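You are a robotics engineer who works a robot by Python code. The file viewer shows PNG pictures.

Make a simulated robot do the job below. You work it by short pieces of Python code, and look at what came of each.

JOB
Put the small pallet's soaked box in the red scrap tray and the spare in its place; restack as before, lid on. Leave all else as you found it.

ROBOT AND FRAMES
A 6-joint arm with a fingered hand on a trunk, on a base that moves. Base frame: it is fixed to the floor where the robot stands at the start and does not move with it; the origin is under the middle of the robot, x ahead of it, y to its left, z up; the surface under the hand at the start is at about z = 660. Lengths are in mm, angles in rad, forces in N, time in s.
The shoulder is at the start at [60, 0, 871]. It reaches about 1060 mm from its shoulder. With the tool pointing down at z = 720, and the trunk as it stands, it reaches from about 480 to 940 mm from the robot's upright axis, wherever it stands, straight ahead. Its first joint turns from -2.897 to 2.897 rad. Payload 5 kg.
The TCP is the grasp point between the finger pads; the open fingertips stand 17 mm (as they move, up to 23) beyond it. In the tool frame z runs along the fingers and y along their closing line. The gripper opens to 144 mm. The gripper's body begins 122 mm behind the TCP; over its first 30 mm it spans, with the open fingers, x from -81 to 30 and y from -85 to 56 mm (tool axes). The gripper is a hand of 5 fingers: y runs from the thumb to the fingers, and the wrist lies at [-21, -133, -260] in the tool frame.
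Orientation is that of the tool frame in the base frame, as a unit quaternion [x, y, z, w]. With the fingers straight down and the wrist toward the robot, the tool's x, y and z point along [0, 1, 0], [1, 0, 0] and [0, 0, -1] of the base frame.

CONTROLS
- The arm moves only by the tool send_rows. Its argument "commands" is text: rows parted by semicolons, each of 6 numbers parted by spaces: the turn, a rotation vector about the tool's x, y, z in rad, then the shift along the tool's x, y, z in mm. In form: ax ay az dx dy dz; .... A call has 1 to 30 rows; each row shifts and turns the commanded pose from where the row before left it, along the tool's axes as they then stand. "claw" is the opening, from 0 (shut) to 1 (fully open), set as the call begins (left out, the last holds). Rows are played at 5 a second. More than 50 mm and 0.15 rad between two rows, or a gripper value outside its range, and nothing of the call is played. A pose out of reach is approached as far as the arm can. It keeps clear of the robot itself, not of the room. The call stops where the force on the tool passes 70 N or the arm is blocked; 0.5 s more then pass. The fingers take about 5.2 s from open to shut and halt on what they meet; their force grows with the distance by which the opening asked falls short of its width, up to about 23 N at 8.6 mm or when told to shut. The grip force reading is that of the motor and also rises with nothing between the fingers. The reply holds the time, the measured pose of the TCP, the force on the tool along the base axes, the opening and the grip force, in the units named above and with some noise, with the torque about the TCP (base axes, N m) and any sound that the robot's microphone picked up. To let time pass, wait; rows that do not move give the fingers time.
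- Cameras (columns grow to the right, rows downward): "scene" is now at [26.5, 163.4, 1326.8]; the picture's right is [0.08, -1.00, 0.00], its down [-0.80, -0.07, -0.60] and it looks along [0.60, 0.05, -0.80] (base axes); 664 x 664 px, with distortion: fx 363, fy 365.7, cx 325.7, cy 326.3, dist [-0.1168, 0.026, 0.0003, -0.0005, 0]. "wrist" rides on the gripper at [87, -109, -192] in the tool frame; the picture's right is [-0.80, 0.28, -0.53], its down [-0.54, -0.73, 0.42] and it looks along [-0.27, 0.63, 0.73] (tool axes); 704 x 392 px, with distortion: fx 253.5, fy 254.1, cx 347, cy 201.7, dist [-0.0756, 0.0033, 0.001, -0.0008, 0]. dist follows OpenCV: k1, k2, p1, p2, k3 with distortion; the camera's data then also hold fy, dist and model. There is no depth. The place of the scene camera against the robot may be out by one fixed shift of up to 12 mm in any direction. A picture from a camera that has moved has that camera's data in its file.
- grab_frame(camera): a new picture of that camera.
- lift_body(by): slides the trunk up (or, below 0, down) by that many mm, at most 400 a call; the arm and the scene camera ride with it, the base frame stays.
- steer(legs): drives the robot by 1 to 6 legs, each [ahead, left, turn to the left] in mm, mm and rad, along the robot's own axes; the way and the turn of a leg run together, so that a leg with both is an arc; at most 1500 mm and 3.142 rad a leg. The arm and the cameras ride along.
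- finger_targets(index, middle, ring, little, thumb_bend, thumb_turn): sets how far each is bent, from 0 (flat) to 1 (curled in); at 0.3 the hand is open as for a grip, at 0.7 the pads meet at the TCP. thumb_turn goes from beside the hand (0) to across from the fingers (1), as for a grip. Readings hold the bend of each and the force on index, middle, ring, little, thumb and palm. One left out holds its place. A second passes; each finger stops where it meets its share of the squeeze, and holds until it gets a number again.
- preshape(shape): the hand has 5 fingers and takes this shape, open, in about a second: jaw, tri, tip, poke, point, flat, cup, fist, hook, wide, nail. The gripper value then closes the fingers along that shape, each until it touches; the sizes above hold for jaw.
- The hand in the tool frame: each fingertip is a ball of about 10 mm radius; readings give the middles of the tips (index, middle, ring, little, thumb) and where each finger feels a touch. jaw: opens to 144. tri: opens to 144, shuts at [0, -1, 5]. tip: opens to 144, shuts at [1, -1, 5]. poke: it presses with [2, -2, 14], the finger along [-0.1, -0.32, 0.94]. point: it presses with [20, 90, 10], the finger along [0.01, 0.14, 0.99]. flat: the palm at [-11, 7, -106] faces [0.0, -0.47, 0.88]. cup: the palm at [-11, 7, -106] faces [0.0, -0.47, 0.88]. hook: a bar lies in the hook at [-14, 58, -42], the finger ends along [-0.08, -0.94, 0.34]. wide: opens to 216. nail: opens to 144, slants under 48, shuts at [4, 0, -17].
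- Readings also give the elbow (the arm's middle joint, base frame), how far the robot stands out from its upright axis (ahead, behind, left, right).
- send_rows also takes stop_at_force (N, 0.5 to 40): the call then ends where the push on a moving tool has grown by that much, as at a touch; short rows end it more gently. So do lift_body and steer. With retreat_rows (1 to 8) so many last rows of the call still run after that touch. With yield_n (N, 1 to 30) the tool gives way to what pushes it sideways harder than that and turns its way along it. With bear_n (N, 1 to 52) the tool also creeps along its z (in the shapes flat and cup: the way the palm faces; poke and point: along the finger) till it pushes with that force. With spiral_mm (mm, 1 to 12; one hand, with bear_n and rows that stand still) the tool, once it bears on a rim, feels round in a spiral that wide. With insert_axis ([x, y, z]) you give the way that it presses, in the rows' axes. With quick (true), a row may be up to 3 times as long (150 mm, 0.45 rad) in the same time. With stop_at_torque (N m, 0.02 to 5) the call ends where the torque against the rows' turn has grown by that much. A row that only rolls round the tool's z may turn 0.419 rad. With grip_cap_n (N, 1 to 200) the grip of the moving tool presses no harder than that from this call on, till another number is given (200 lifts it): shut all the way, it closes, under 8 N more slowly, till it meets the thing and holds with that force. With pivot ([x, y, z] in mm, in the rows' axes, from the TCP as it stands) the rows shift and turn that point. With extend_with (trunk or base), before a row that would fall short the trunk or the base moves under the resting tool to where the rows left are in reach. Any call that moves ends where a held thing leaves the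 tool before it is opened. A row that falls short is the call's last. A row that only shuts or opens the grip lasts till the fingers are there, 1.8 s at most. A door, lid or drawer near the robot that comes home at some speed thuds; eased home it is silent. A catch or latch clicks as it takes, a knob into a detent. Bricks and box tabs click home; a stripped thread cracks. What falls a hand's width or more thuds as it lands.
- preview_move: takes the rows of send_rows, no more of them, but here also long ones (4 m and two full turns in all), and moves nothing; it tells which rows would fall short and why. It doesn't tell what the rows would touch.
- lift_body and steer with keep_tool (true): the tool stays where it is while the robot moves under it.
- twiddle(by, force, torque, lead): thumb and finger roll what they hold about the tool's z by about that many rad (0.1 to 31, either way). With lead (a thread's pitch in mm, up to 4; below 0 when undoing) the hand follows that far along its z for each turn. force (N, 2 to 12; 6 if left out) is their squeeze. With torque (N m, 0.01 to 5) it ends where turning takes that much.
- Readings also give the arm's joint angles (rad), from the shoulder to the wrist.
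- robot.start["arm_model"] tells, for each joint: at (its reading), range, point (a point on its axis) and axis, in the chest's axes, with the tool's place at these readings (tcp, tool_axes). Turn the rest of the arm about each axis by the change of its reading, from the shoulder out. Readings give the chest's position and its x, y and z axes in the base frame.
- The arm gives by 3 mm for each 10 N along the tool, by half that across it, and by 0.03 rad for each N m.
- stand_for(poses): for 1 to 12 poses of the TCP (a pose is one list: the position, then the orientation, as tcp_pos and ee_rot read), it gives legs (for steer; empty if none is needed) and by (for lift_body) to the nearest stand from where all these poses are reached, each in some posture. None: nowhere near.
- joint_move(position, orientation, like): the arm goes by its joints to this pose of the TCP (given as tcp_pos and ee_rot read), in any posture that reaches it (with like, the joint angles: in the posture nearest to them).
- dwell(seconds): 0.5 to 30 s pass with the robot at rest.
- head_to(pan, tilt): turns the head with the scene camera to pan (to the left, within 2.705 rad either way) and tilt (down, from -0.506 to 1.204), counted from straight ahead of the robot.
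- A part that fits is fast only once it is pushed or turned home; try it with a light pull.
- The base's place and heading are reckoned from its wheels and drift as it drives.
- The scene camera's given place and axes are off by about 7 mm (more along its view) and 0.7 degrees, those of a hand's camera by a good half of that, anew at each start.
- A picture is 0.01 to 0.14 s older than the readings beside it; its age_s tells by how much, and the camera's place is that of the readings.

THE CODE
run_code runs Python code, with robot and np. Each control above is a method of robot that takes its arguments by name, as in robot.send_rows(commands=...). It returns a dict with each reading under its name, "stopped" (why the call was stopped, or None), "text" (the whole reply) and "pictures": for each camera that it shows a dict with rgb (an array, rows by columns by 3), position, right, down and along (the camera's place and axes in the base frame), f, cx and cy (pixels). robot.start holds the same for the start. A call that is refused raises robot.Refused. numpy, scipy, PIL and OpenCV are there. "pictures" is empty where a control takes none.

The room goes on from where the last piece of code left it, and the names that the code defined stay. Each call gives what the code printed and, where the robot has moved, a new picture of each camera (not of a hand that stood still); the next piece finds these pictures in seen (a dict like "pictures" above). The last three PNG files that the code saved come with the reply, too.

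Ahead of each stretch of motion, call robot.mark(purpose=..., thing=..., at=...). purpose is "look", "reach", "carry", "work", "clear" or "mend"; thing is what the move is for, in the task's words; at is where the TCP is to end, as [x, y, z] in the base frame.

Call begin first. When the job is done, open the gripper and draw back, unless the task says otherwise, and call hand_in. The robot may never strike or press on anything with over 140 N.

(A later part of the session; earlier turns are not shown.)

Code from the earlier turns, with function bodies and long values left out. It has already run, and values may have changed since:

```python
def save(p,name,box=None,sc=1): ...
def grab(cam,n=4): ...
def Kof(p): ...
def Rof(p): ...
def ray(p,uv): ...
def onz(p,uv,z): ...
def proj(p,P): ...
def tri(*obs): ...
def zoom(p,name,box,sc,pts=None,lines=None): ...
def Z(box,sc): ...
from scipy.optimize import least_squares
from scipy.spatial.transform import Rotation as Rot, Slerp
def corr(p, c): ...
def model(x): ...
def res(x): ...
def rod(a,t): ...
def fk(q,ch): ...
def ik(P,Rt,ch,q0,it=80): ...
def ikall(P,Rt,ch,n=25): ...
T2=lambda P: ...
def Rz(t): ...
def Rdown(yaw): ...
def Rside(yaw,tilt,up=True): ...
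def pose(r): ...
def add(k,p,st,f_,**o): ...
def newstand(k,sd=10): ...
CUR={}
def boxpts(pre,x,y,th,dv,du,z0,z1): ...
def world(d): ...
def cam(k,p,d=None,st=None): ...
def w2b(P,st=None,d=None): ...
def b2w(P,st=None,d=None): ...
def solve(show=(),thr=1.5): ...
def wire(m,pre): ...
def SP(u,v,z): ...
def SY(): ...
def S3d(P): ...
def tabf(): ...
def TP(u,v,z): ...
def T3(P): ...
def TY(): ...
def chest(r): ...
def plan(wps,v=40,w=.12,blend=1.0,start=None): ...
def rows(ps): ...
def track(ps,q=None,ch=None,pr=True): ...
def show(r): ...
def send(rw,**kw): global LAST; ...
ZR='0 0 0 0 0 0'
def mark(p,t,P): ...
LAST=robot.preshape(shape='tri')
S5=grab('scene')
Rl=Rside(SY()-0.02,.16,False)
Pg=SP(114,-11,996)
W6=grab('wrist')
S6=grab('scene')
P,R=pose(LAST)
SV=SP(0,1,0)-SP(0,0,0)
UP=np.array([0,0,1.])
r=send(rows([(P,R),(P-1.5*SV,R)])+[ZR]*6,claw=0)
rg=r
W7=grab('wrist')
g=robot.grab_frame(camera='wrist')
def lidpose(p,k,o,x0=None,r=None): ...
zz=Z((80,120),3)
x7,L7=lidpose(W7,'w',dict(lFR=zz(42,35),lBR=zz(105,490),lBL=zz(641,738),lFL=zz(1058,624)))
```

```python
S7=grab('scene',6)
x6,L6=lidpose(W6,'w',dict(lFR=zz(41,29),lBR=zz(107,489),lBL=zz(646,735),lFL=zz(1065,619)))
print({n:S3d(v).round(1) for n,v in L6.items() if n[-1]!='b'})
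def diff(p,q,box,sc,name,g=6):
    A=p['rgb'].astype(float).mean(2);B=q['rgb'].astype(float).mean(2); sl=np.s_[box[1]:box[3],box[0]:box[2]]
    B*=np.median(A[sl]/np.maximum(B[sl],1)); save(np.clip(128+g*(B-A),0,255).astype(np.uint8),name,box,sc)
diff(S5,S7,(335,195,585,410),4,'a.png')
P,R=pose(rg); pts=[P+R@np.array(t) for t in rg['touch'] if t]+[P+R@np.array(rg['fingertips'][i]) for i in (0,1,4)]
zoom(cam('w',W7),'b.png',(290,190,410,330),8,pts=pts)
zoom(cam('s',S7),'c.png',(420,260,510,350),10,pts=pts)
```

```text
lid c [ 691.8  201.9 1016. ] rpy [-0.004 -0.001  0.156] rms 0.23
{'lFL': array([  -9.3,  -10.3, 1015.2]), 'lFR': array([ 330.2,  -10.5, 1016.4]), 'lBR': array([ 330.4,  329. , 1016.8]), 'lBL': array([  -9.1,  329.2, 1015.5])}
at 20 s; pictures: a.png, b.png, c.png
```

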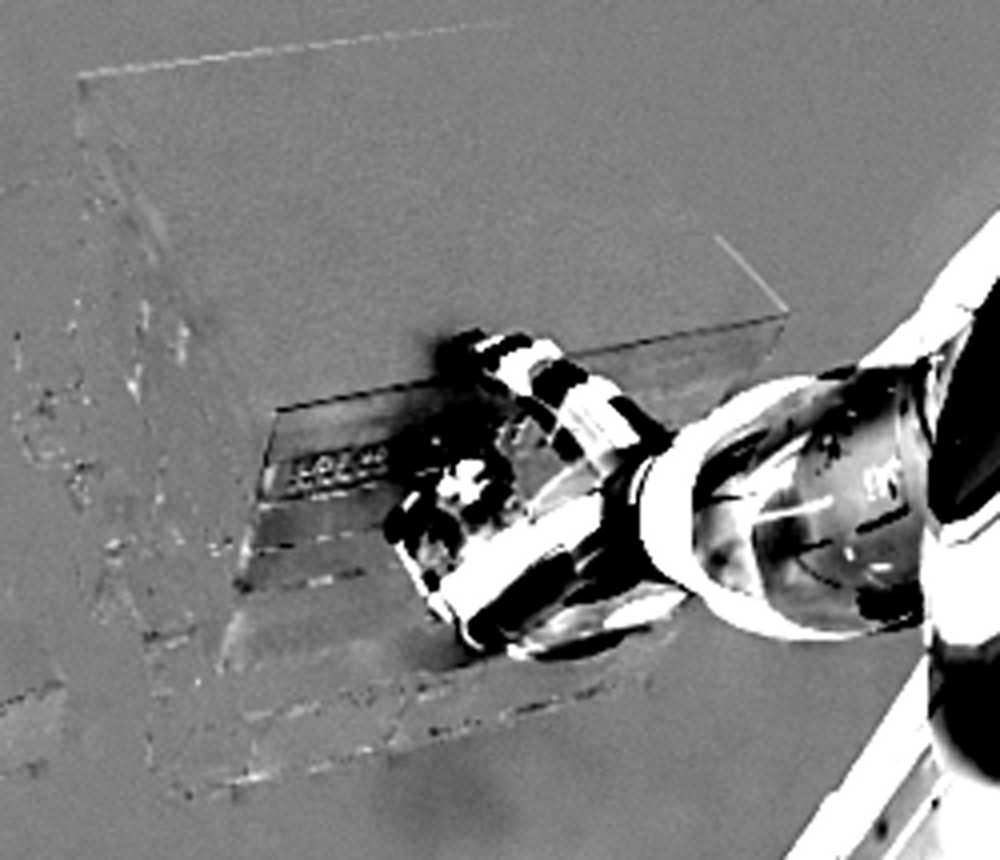

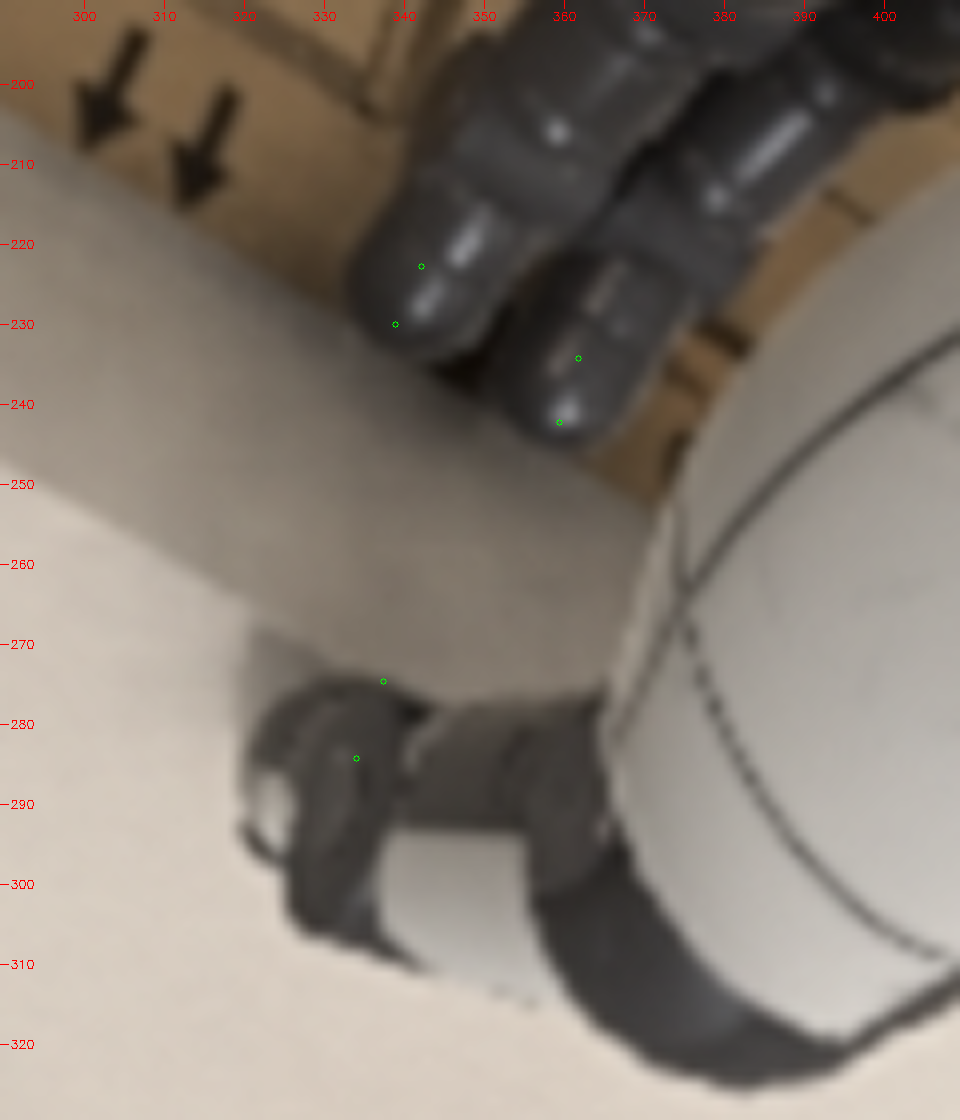

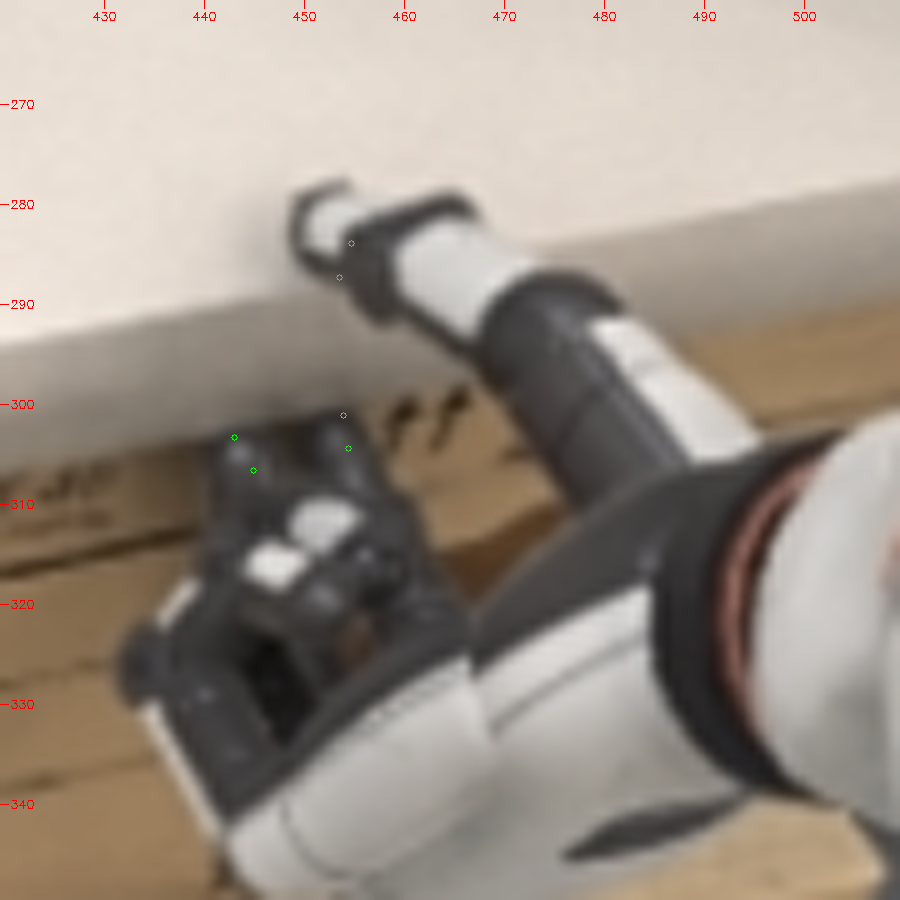

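```python
P,R=pose(LAST)
mark('carry','lid',P+80*UP)
r=send(rows(plan([(P+12*UP,R,4)],blend=.5))+[ZR]*2)
print(r['fingertips'])
W8=grab('wrist');S8=grab('scene')
zoom(W8,'a.png',(80,100,480,392),3);zoom(S8,'b.png',(335,185,585,410),5)
```

```text
t 21.3 stop None tcp [ 509.   220.3 1007.4] S [ 113.9  -18.3 1007.4] F [-4.3, 0.5, -2.2] M [0.01, 0.33, 0.11] gap 32.3 grip 23.5 ff [10.6, 18.7, 0.0, 0.0, 18.3, 0.0]
    mean force [-3.37, -0.27, -2.34]
    touch [[16.1, 22.1, 16.4], [-8.0, 22.8, 16.1], None, None, [0.3, -19.7, 6.8]]
    joints allow a turn about the tool's z of [3.84, -0.175]
[[12.6, 23.4, 4.9], [-12.3, 26.9, 5.5], [-36.1, -6.7, -93.5], [-53.5, -7.9, -100.3], [-0.9, -26.6, 3.4]]
at 21 s; pictures: scene, wrist, a.png, b.png
```

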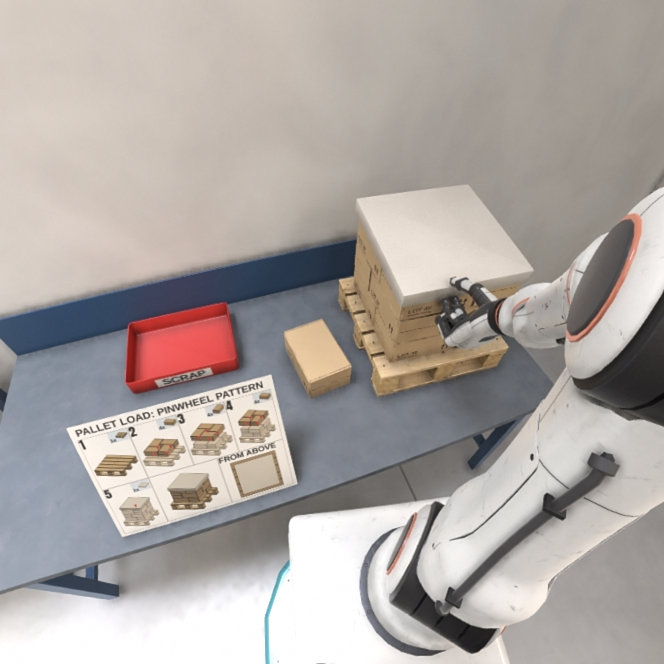

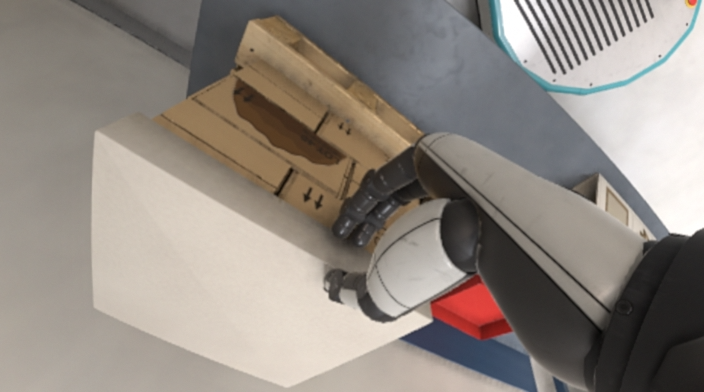

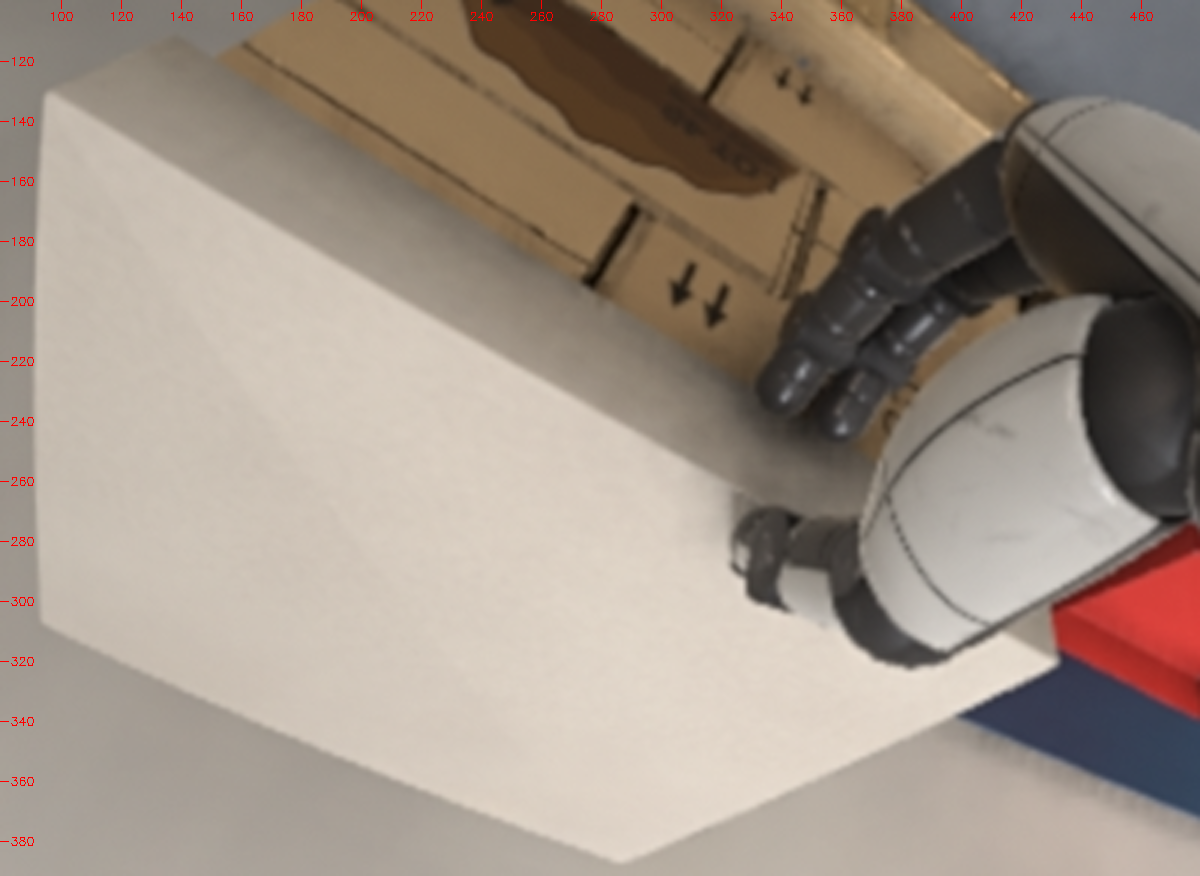

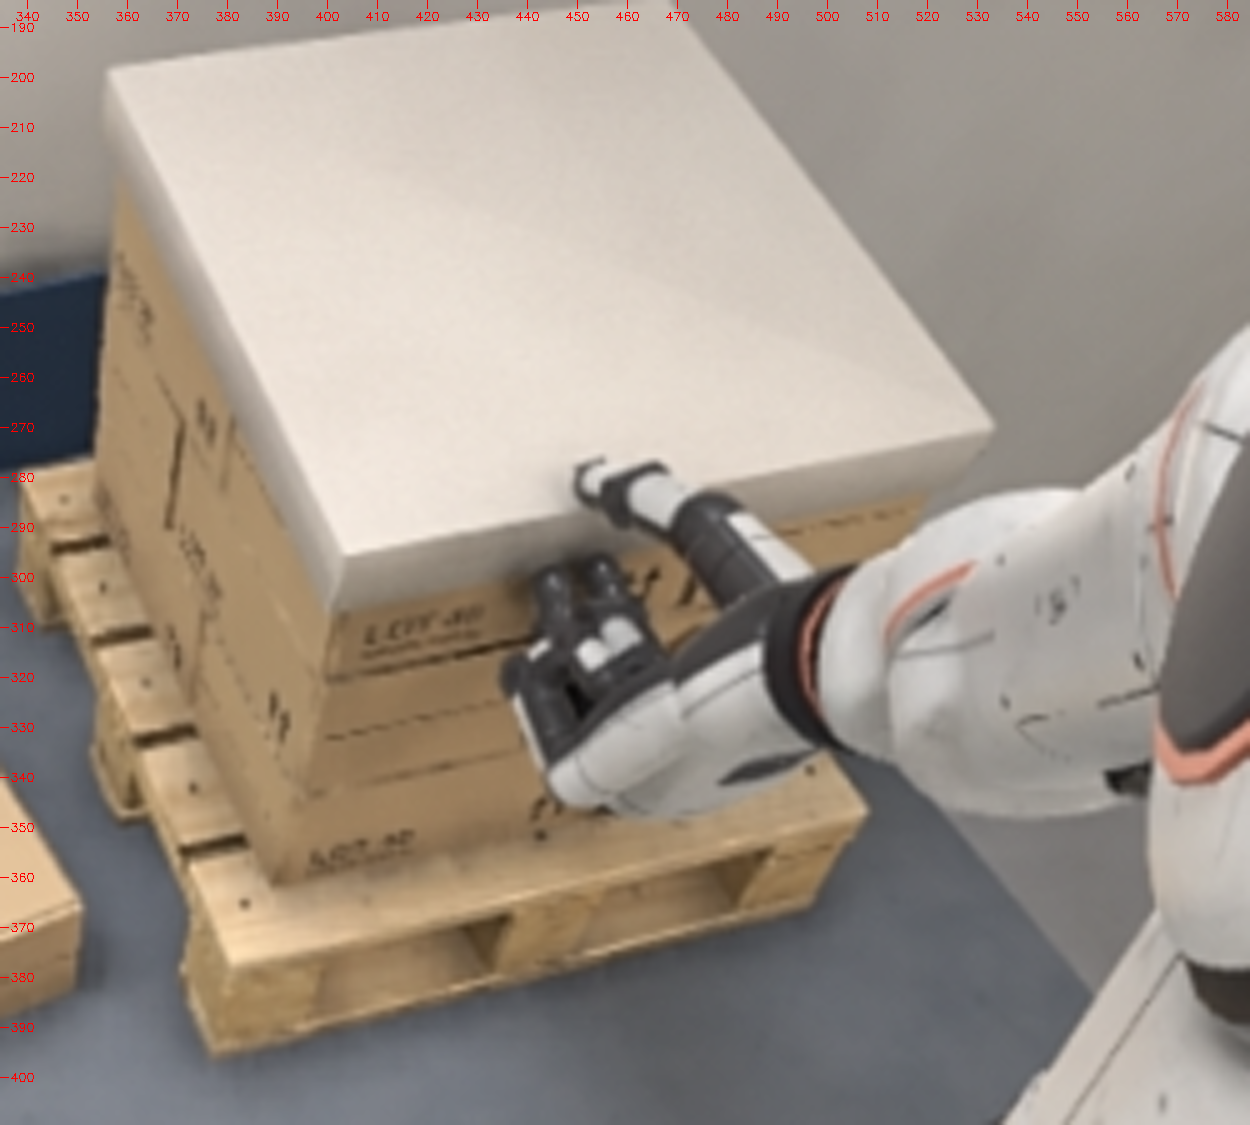

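```python
r8=LAST; zz=Z((80,100),3)
x8,L8=lidpose(W8,'w',dict(lFR=zz(46,92),lBR=zz(41,622),lBL=zz(622,864),lFL=zz(1059,663),lFRb=zz(173,32)))
print({n:S3d(v).round(1) for n,v in L8.items()})
zs=Z((335,185),5)
x8s,L8s=lidpose(S8,'s',dict(lFR=zs(996,425),lBL=zs(106,69),lFL=zs(343,554),lFLb=zs(327,616),lBR=(469.5,184)))
print({n:S3d(v).round(1) for n,v in L8s.items()})
P,R=pose(r8); print([S3d(P+R@np.array(t)).round(1) for t in r8['touch'] if t])
diff(S5,S8,(335,195,585,410),4,'a.png',3)
zoom(W8,'b.png',(290,190,410,330),8)
```

```text
lid c [ 691.5  201.4 1046. ] rpy [-0.02  -0.126  0.153] rms 0.31
{'lFL': array([  -9.2,   -8.4, 1021.3]), 'lFLb': array([ -8.3,  -3.1, 979.1]), 'lFR': array([ 330.2,  -10.2, 1027.9]), 'lFRb': array([331.1,  -4.8, 985.7]), 'lBR': array([ 331.1,  326.6, 1070.7]), 'lBRb': array([ 331.9,  332. , 1028.6]), 'lBL': array([  -8.3,  328.3, 1064.1]), 'lBLb': array([  -7.5,  333.7, 1021.9])}
lid c [ 689.5  200.6 1047.4] rpy [-0.026 -0.127  0.148] rms 0.46
{'lFL': array([  -9.6,   -9.4, 1021.5]), 'lFLb': array([ -8.5,  -4.1, 979.4]), 'lFR': array([ 329.7,  -13.4, 1030.3]), 'lFRb': array([330.9,  -8.1, 988.2]), 'lBR': array([ 332.6,  323.3, 1073.3]), 'lBRb': array([ 333.7,  328.7, 1031.2]), 'lBL': array([  -6.8,  327.3, 1064.5]), 'lBLb': array([  -5.6,  332.7, 1022.4])}
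[array([130.2,  -6.2, 982.8]), array([106.1,  -6.1, 982.2]), array([ 114.5,   -8.3, 1025.7])]
at 21 s; pictures: a.png, b.png
```

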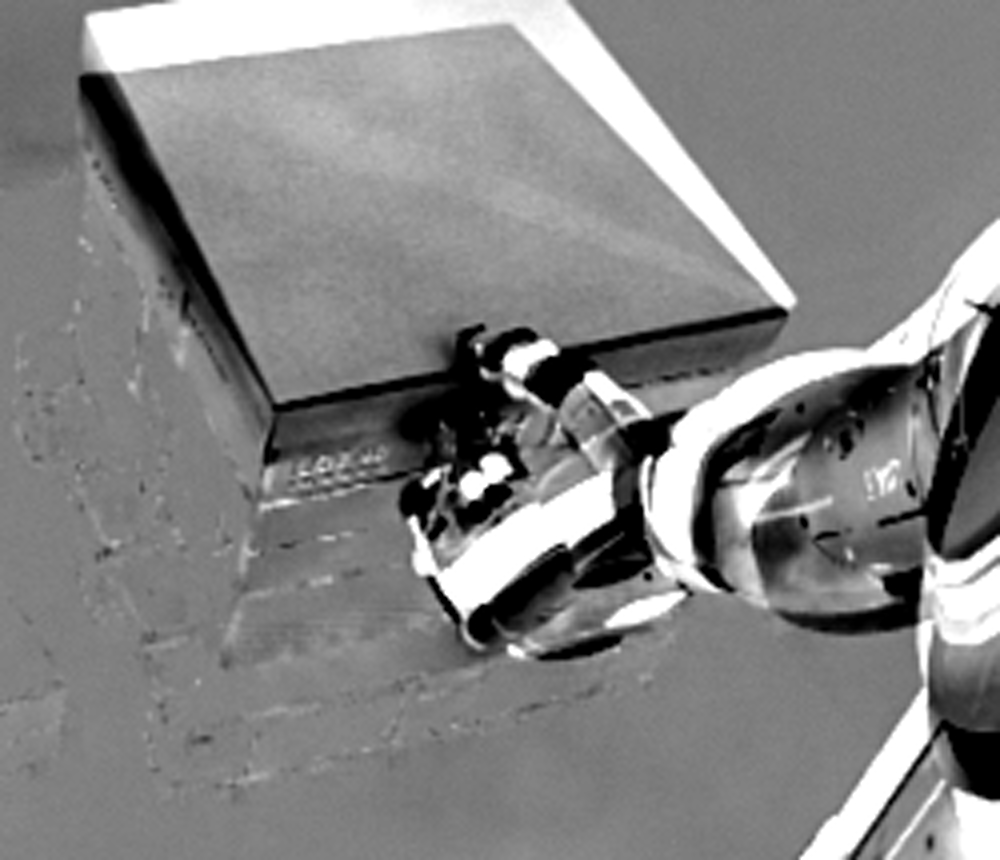

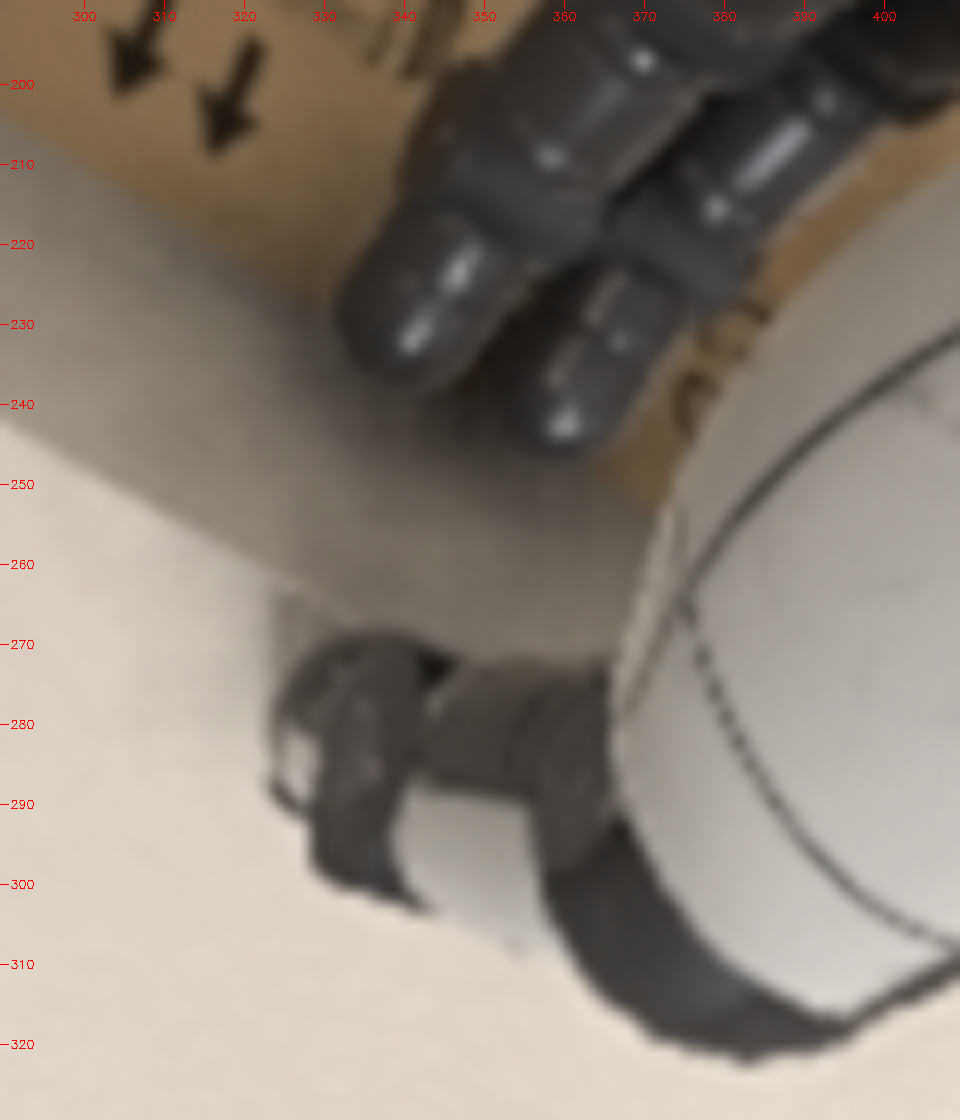

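```python
P,R=pose(LAST)
mark('mend','lid',SP(114,-18,993))
r=send(rows(plan([(P-6*UP,R,4)],blend=0)))
r=send(rows(plan([(SP(114,-17.5,993),R,2.5)],blend=.5))+[ZR]*2,claw=.40)
print(r['fingertips'])
W9=grab('wrist');S9=grab('scene')
zoom(W9,'a.png',(80,100,480,392),3);diff(S5,S9,(335,195,585,410),4,'b.png',3)
```

```text
t 22.2 stop None tcp [ 509.1  221.5 1003. ] S [ 112.8  -18.  1003. ] F [-2.3, 0.0, -0.2] M [0.04, 0.21, 0.09] gap 32.5 grip 23.1 ff [10.8, 17.1, 0.0, 0.0, 19.5, 0.1]
    touch [[17.1, 22.2, 15.4], [-9.1, 23.0, 16.3], None, None, [0.4, -20.5, 5.7]]
    joints allow a turn about the tool's z of [3.84, -0.175]
t 24.9 stop None tcp [511.6 220.3 992.9] S [114.3 -15.7 992.9] F [-0.2, 0.2, -0.2] M [-0.03, 0.03, 0.0] gap 59.2 grip 0.0 ff [0.0, 0.5, 0.0, 0.0, 0.0, 0.0]
    mean force [-0.12, -0.43, 0.28]
    touch [None, [-17.8, 36.6, 17.8], None, None, None]
    joints allow a turn about the tool's z of [3.84, -0.175]
[[11.2, 39.0, 4.6], [-11.4, 39.1, 5.1], [-35.4, -9.9, -78.9], [-50.8, -12.0, -87.5], [-0.4, -39.7, 3.3]]
at 25 s; pictures: scene, wrist, a.png, b.png
```

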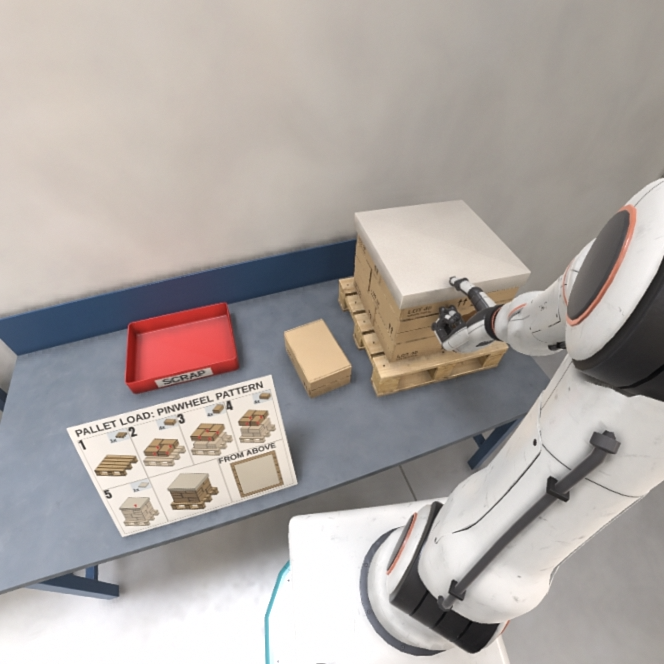

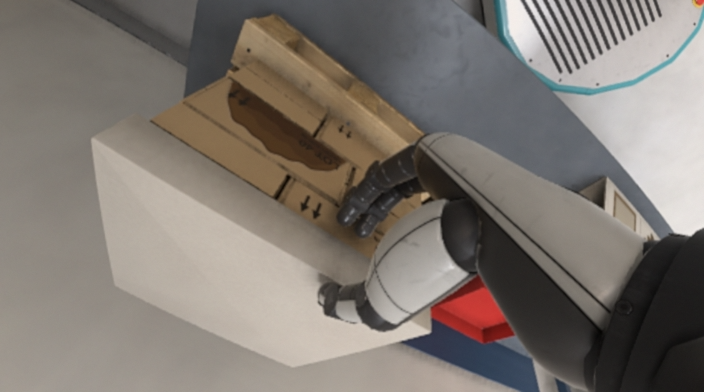

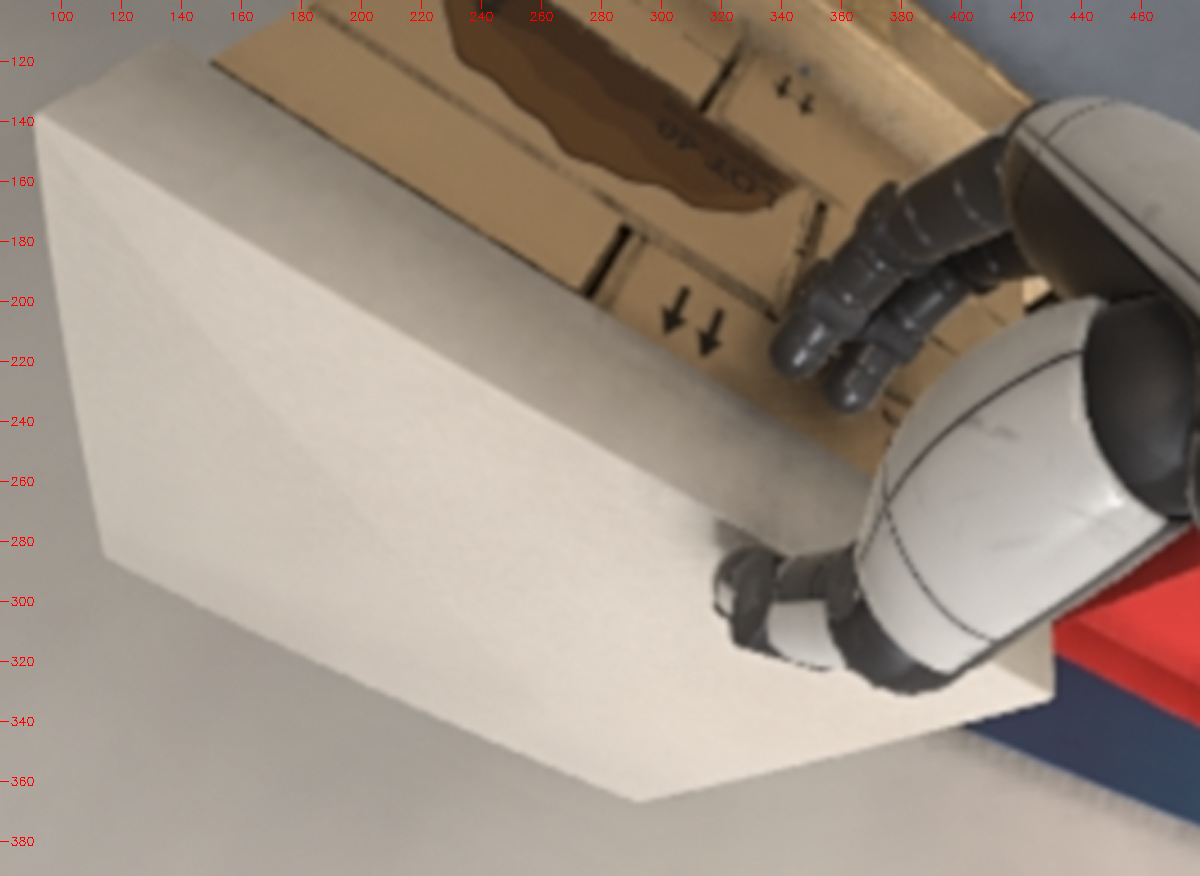

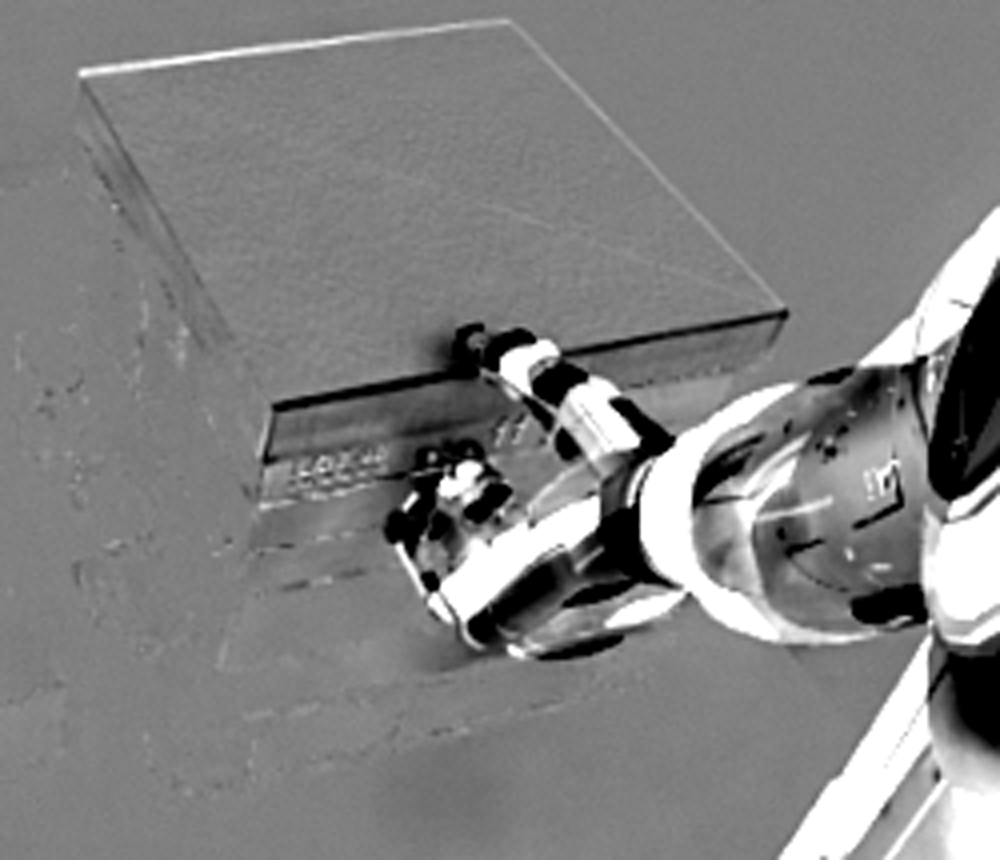

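```python
x9,L9=lidpose(W9,'w',dict(lFR=zz(33,114),lBR=zz(104,557),lBL=zz(639,802),lFL=zz(1054,697),lFRb=zz(171,39)))
print({n:S3d(v).round(1) for n,v in L9.items() if n[-1]!='b'})
Rt=Rside(SY()-0.02,.29,False)
mark('mend','lid',SP(135,-22,990))
r=send(plan([(SP(135,-12.5,996),Rt,8)],w=.04,blend=.5))
r=send(plan([(SP(135,-12.5,985),Rt,1.5)],blend=0),stop_at_force=3)
```

```text
lid c [ 699.4  200.4 1017. ] rpy [-0.003  0.001  0.15 ] rms 0.37
{'lFL': array([  -7.7,   -2. , 1016.6]), 'lFR': array([ 331.8,   -4.1, 1017.7]), 'lBR': array([ 333.9,  335.3, 1017.4]), 'lBL': array([  -5.5,  337.5, 1016.3])}
t 26.5 stop None tcp [517.6 198.6 996.5] S [136.7 -13.2 996.5] F [0.0, 0.4, 0.2] M [0.02, 0.03, 0.01] gap 59.2 grip 0.0 ff [0.1, 0.0, 0.1, 0.0, 0.0, 0.0]
    joints allow a turn about the tool's z of [3.665, -0.349]
t 28.4 stop stopped in row 7: the force on the tool changed by as much as was asked; the commanded pose now lies on the row's line, as far along as the tool got tcp [517.  201.2 989.9] S [134.  -13.4 989.9] F [-0.8, 0.4, 3.0] M [0.0, -0.1, 0.01] gap 58.2 grip 0.1 ff [0.1, 0.1, 0.1, 0.1, 3.8, 0.0]
    touch [None, None, None, None, [0.0, -32.3, 6.8]]
    joints allow a turn about the tool's z of [3.665, -0.349]
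    stopped in row 7 the force on the tool changed by as much as was asked; the commanded pose now lies on the row's line, as far along as the tool got
at 29 s; pictures: scene, wrist
```

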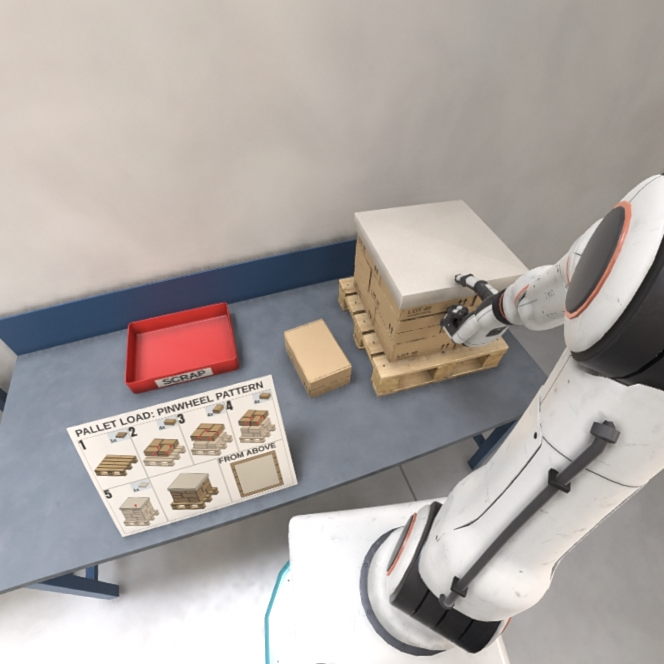

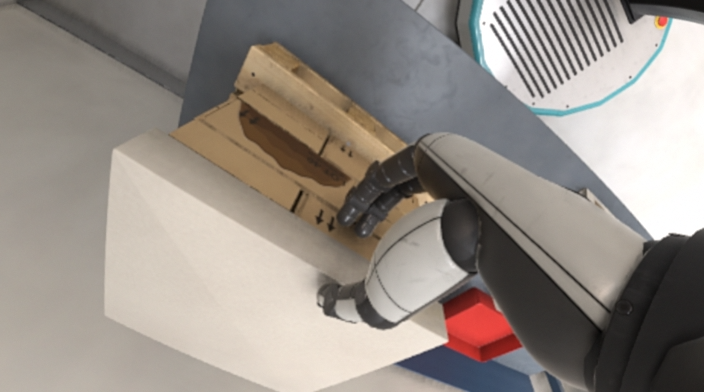

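```python
P,R=pose(LAST)
r=send(plan([(P-14*SV-.5*UP,R,3)],blend=0))
W10=grab('wrist');S10=grab('scene')
zoom(W10,'a.png',(80,100,480,392),3);diff(S5,S10,(335,195,585,410),4,'b.png',3);zoom(S10,'c.png',(335,185,585,410),5)
```

```text
t 30.1 stop None tcp [504.2 199.5 989.8] S [133.7 -26.3 989.8] F [1.5, 0.9, 3.5] M [-0.01, -0.03, -0.02] gap 58.1 grip 0.1 ff [0.0, 0.0, 0.1, 0.0, 4.5, 0.0]
    touch [None, None, None, None, [-1.0, -32.5, 7.0]]
    joints allow a turn about the tool's z of [3.665, -0.349]
at 30 s; pictures: scene, wrist, a.png, b.png, c.png
```

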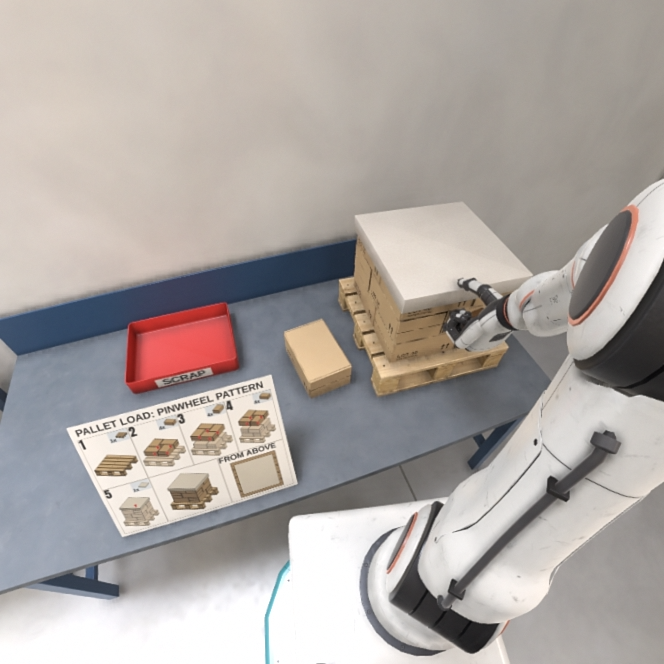

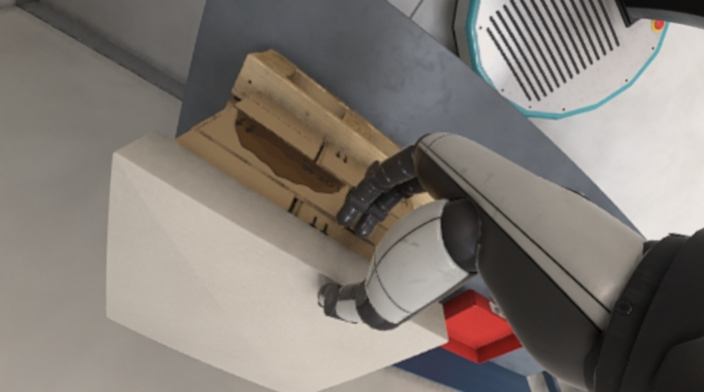

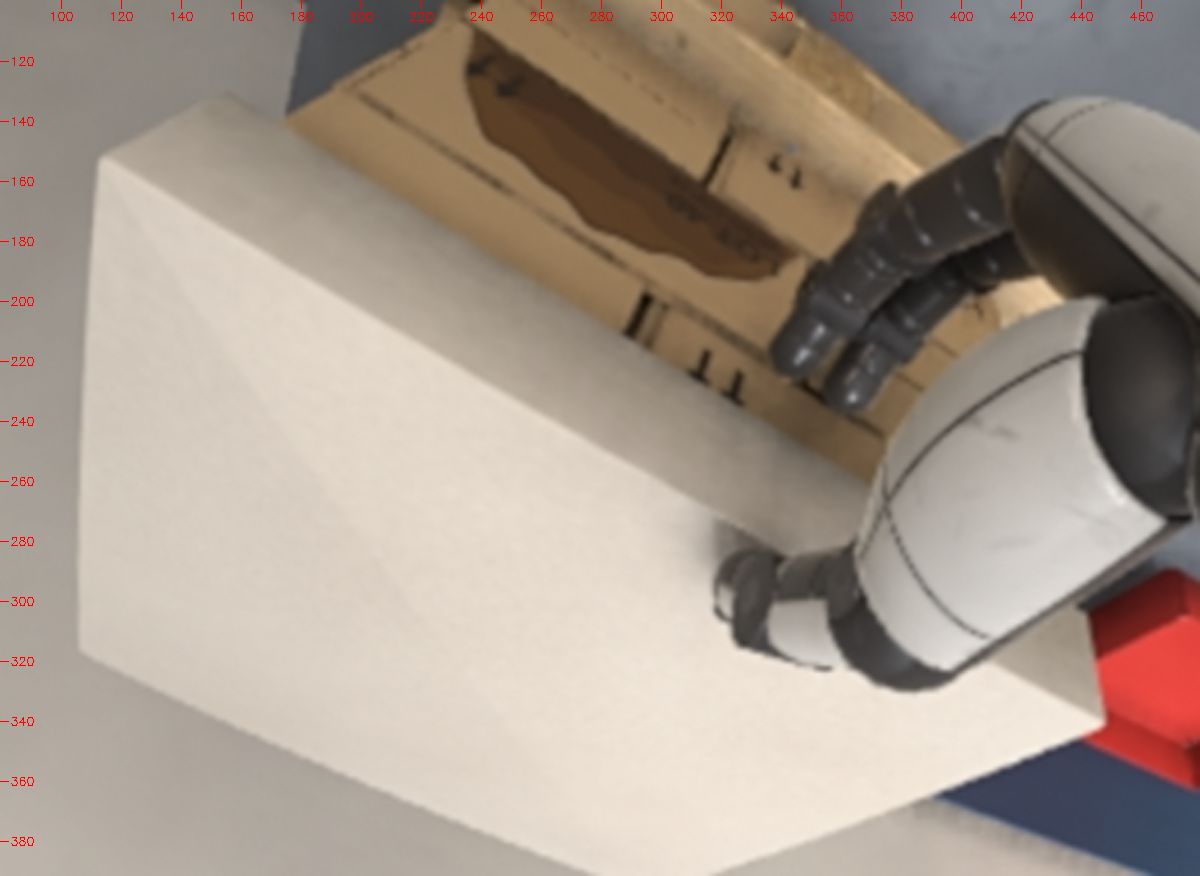

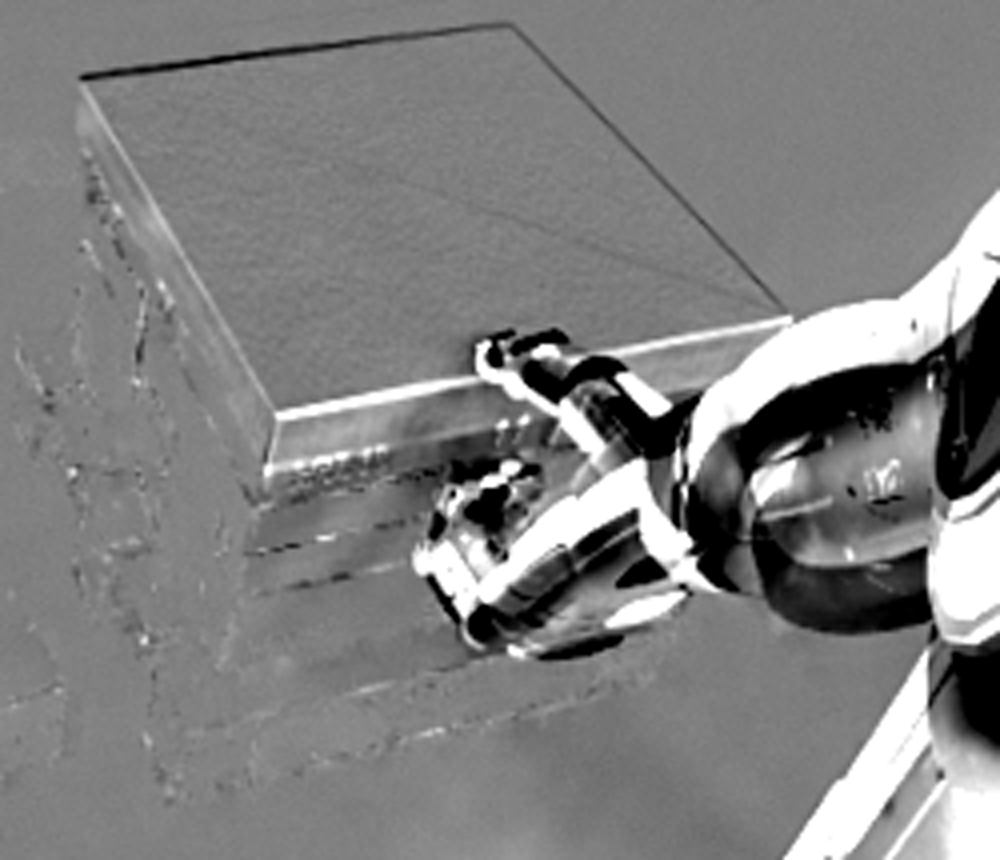

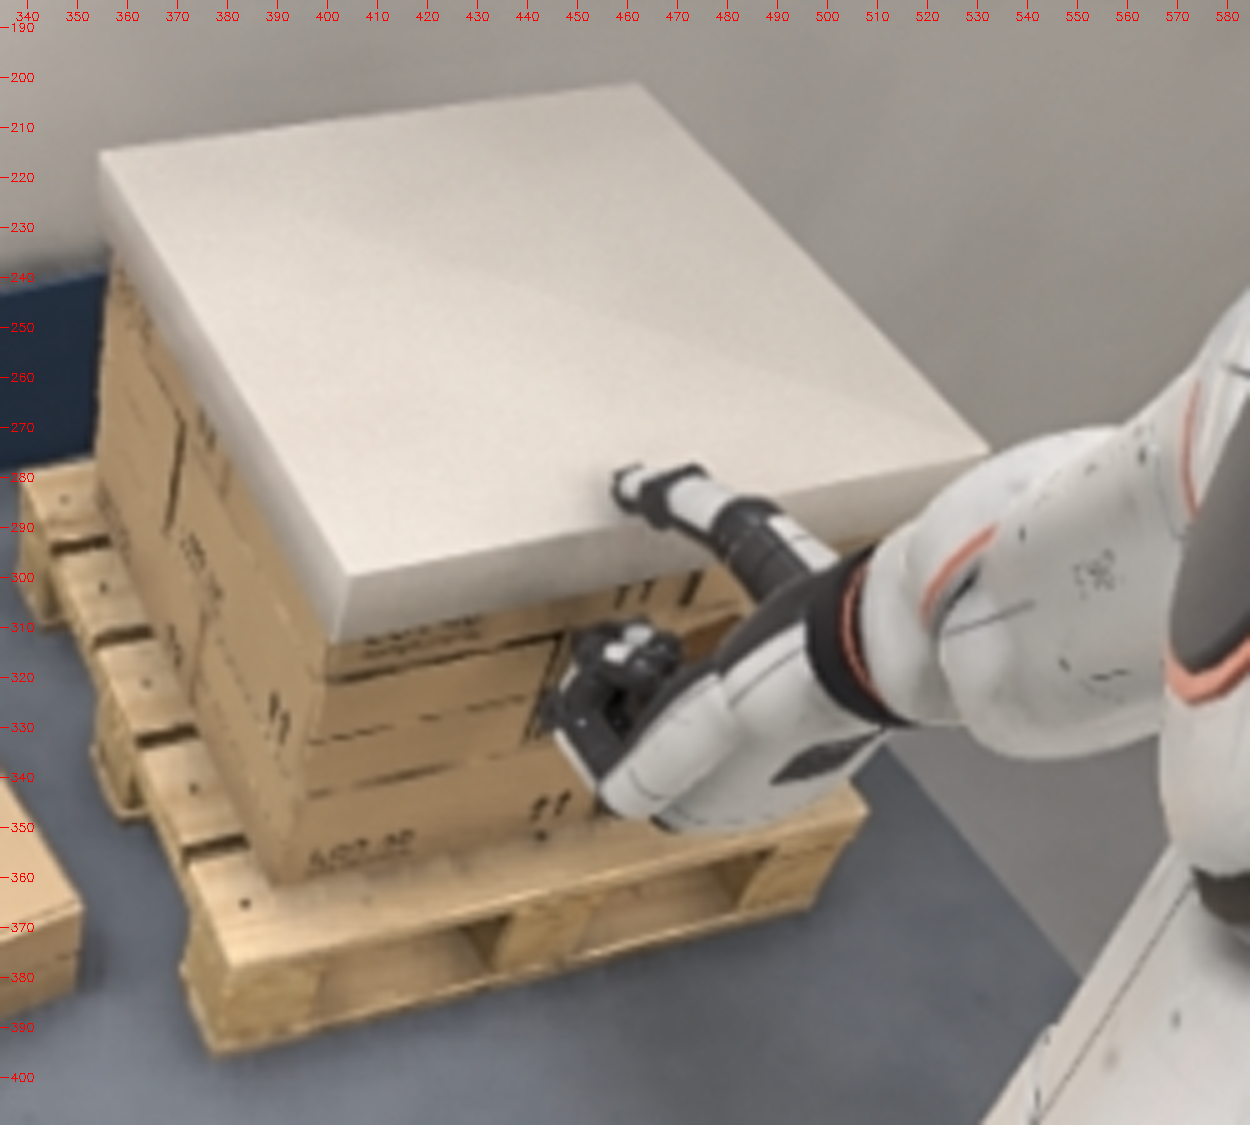

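```python
x10,L10=lidpose(W10,'w',dict(lFR=zz(100,159),lBR=zz(79,651),lFL=zz(1106,724),lFRb=zz(221,89),lFLb=zz(1088,611)))
print({n:S3d(v).round(1) for n,v in L10.items() if n[-1]!='b'})
Rl=Rside(SY()-0.005,.15,False); Pg=SP(134,-17.5,997.5)
mark('reach','lid',Pg)
P,R=pose(LAST)
r=send(plan([(P+6*UP,R,5),(Pg,Rl,4)],w=.04,blend=.5),stop_at_force=5)
r=send([ZR]*12,claw=0); rg=r
print(r['fingertips']); P,R=pose(r); print([S3d(P+R@np.array(t)).round(1) for t in r.get('touch',[]) if t])
W11=grab('wrist');S11=grab('scene')
zoom(W11,'a.png',(80,100,480,392),3);zoom(S11,'c.png',(335,185,585,410),5)
```

```text
lid c [ 686.3  201.8 1016.4] rpy [-0.009  0.004  0.158] rms 0.54
{'lFL': array([  -9.7,  -16.1, 1015.5]), 'lFR': array([ 329.8,  -15.5, 1018.5]), 'lBR': array([ 329.2,  324. , 1017.3]), 'lBL': array([ -10.3,  323.4, 1014.2])}
t 32.4 stop None tcp [512.3 200.5 996.4] S [134.  -18.1 996.4] F [-0.8, 0.9, 0.4] M [0.04, 0.0, 0.02] gap 57.1 grip 0.0 ff [0.0, 0.0, 0.0, 0.0, 0.1, 0.1]
    joints allow a turn about the tool's z of [3.84, -0.175]
t 36.2 stop None tcp [512.8 200.3 996.5] S [134.3 -17.7 996.5] F [2.2, -0.9, -0.5] M [0.0, -0.08, -0.01] gap 39.0 grip 22.8 ff [10.7, 10.3, 0.0, 0.1, 20.8, 0.1]
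    mean force [0.63, -0.05, -0.05]
    touch [[12.2, 20.8, 4.9], [-13.2, 20.5, 4.6], None, None, [0.3, -24.7, 5.9]]
    joints allow a turn about the tool's z of [3.84, -0.175]
[[11.6, 27.7, 4.6], [-12.5, 28.1, 4.5], [-35.3, -7.2, -93.0], [-52.3, -6.8, -99.3], [-0.5, -32.1, 4.0]]
[array([146.6, -16. , 975.3]), array([121.2, -16.1, 975.5]), array([ 134.6,   -8.1, 1020. ])]
at 36 s; pictures: scene, wrist, a.png, c.png
```

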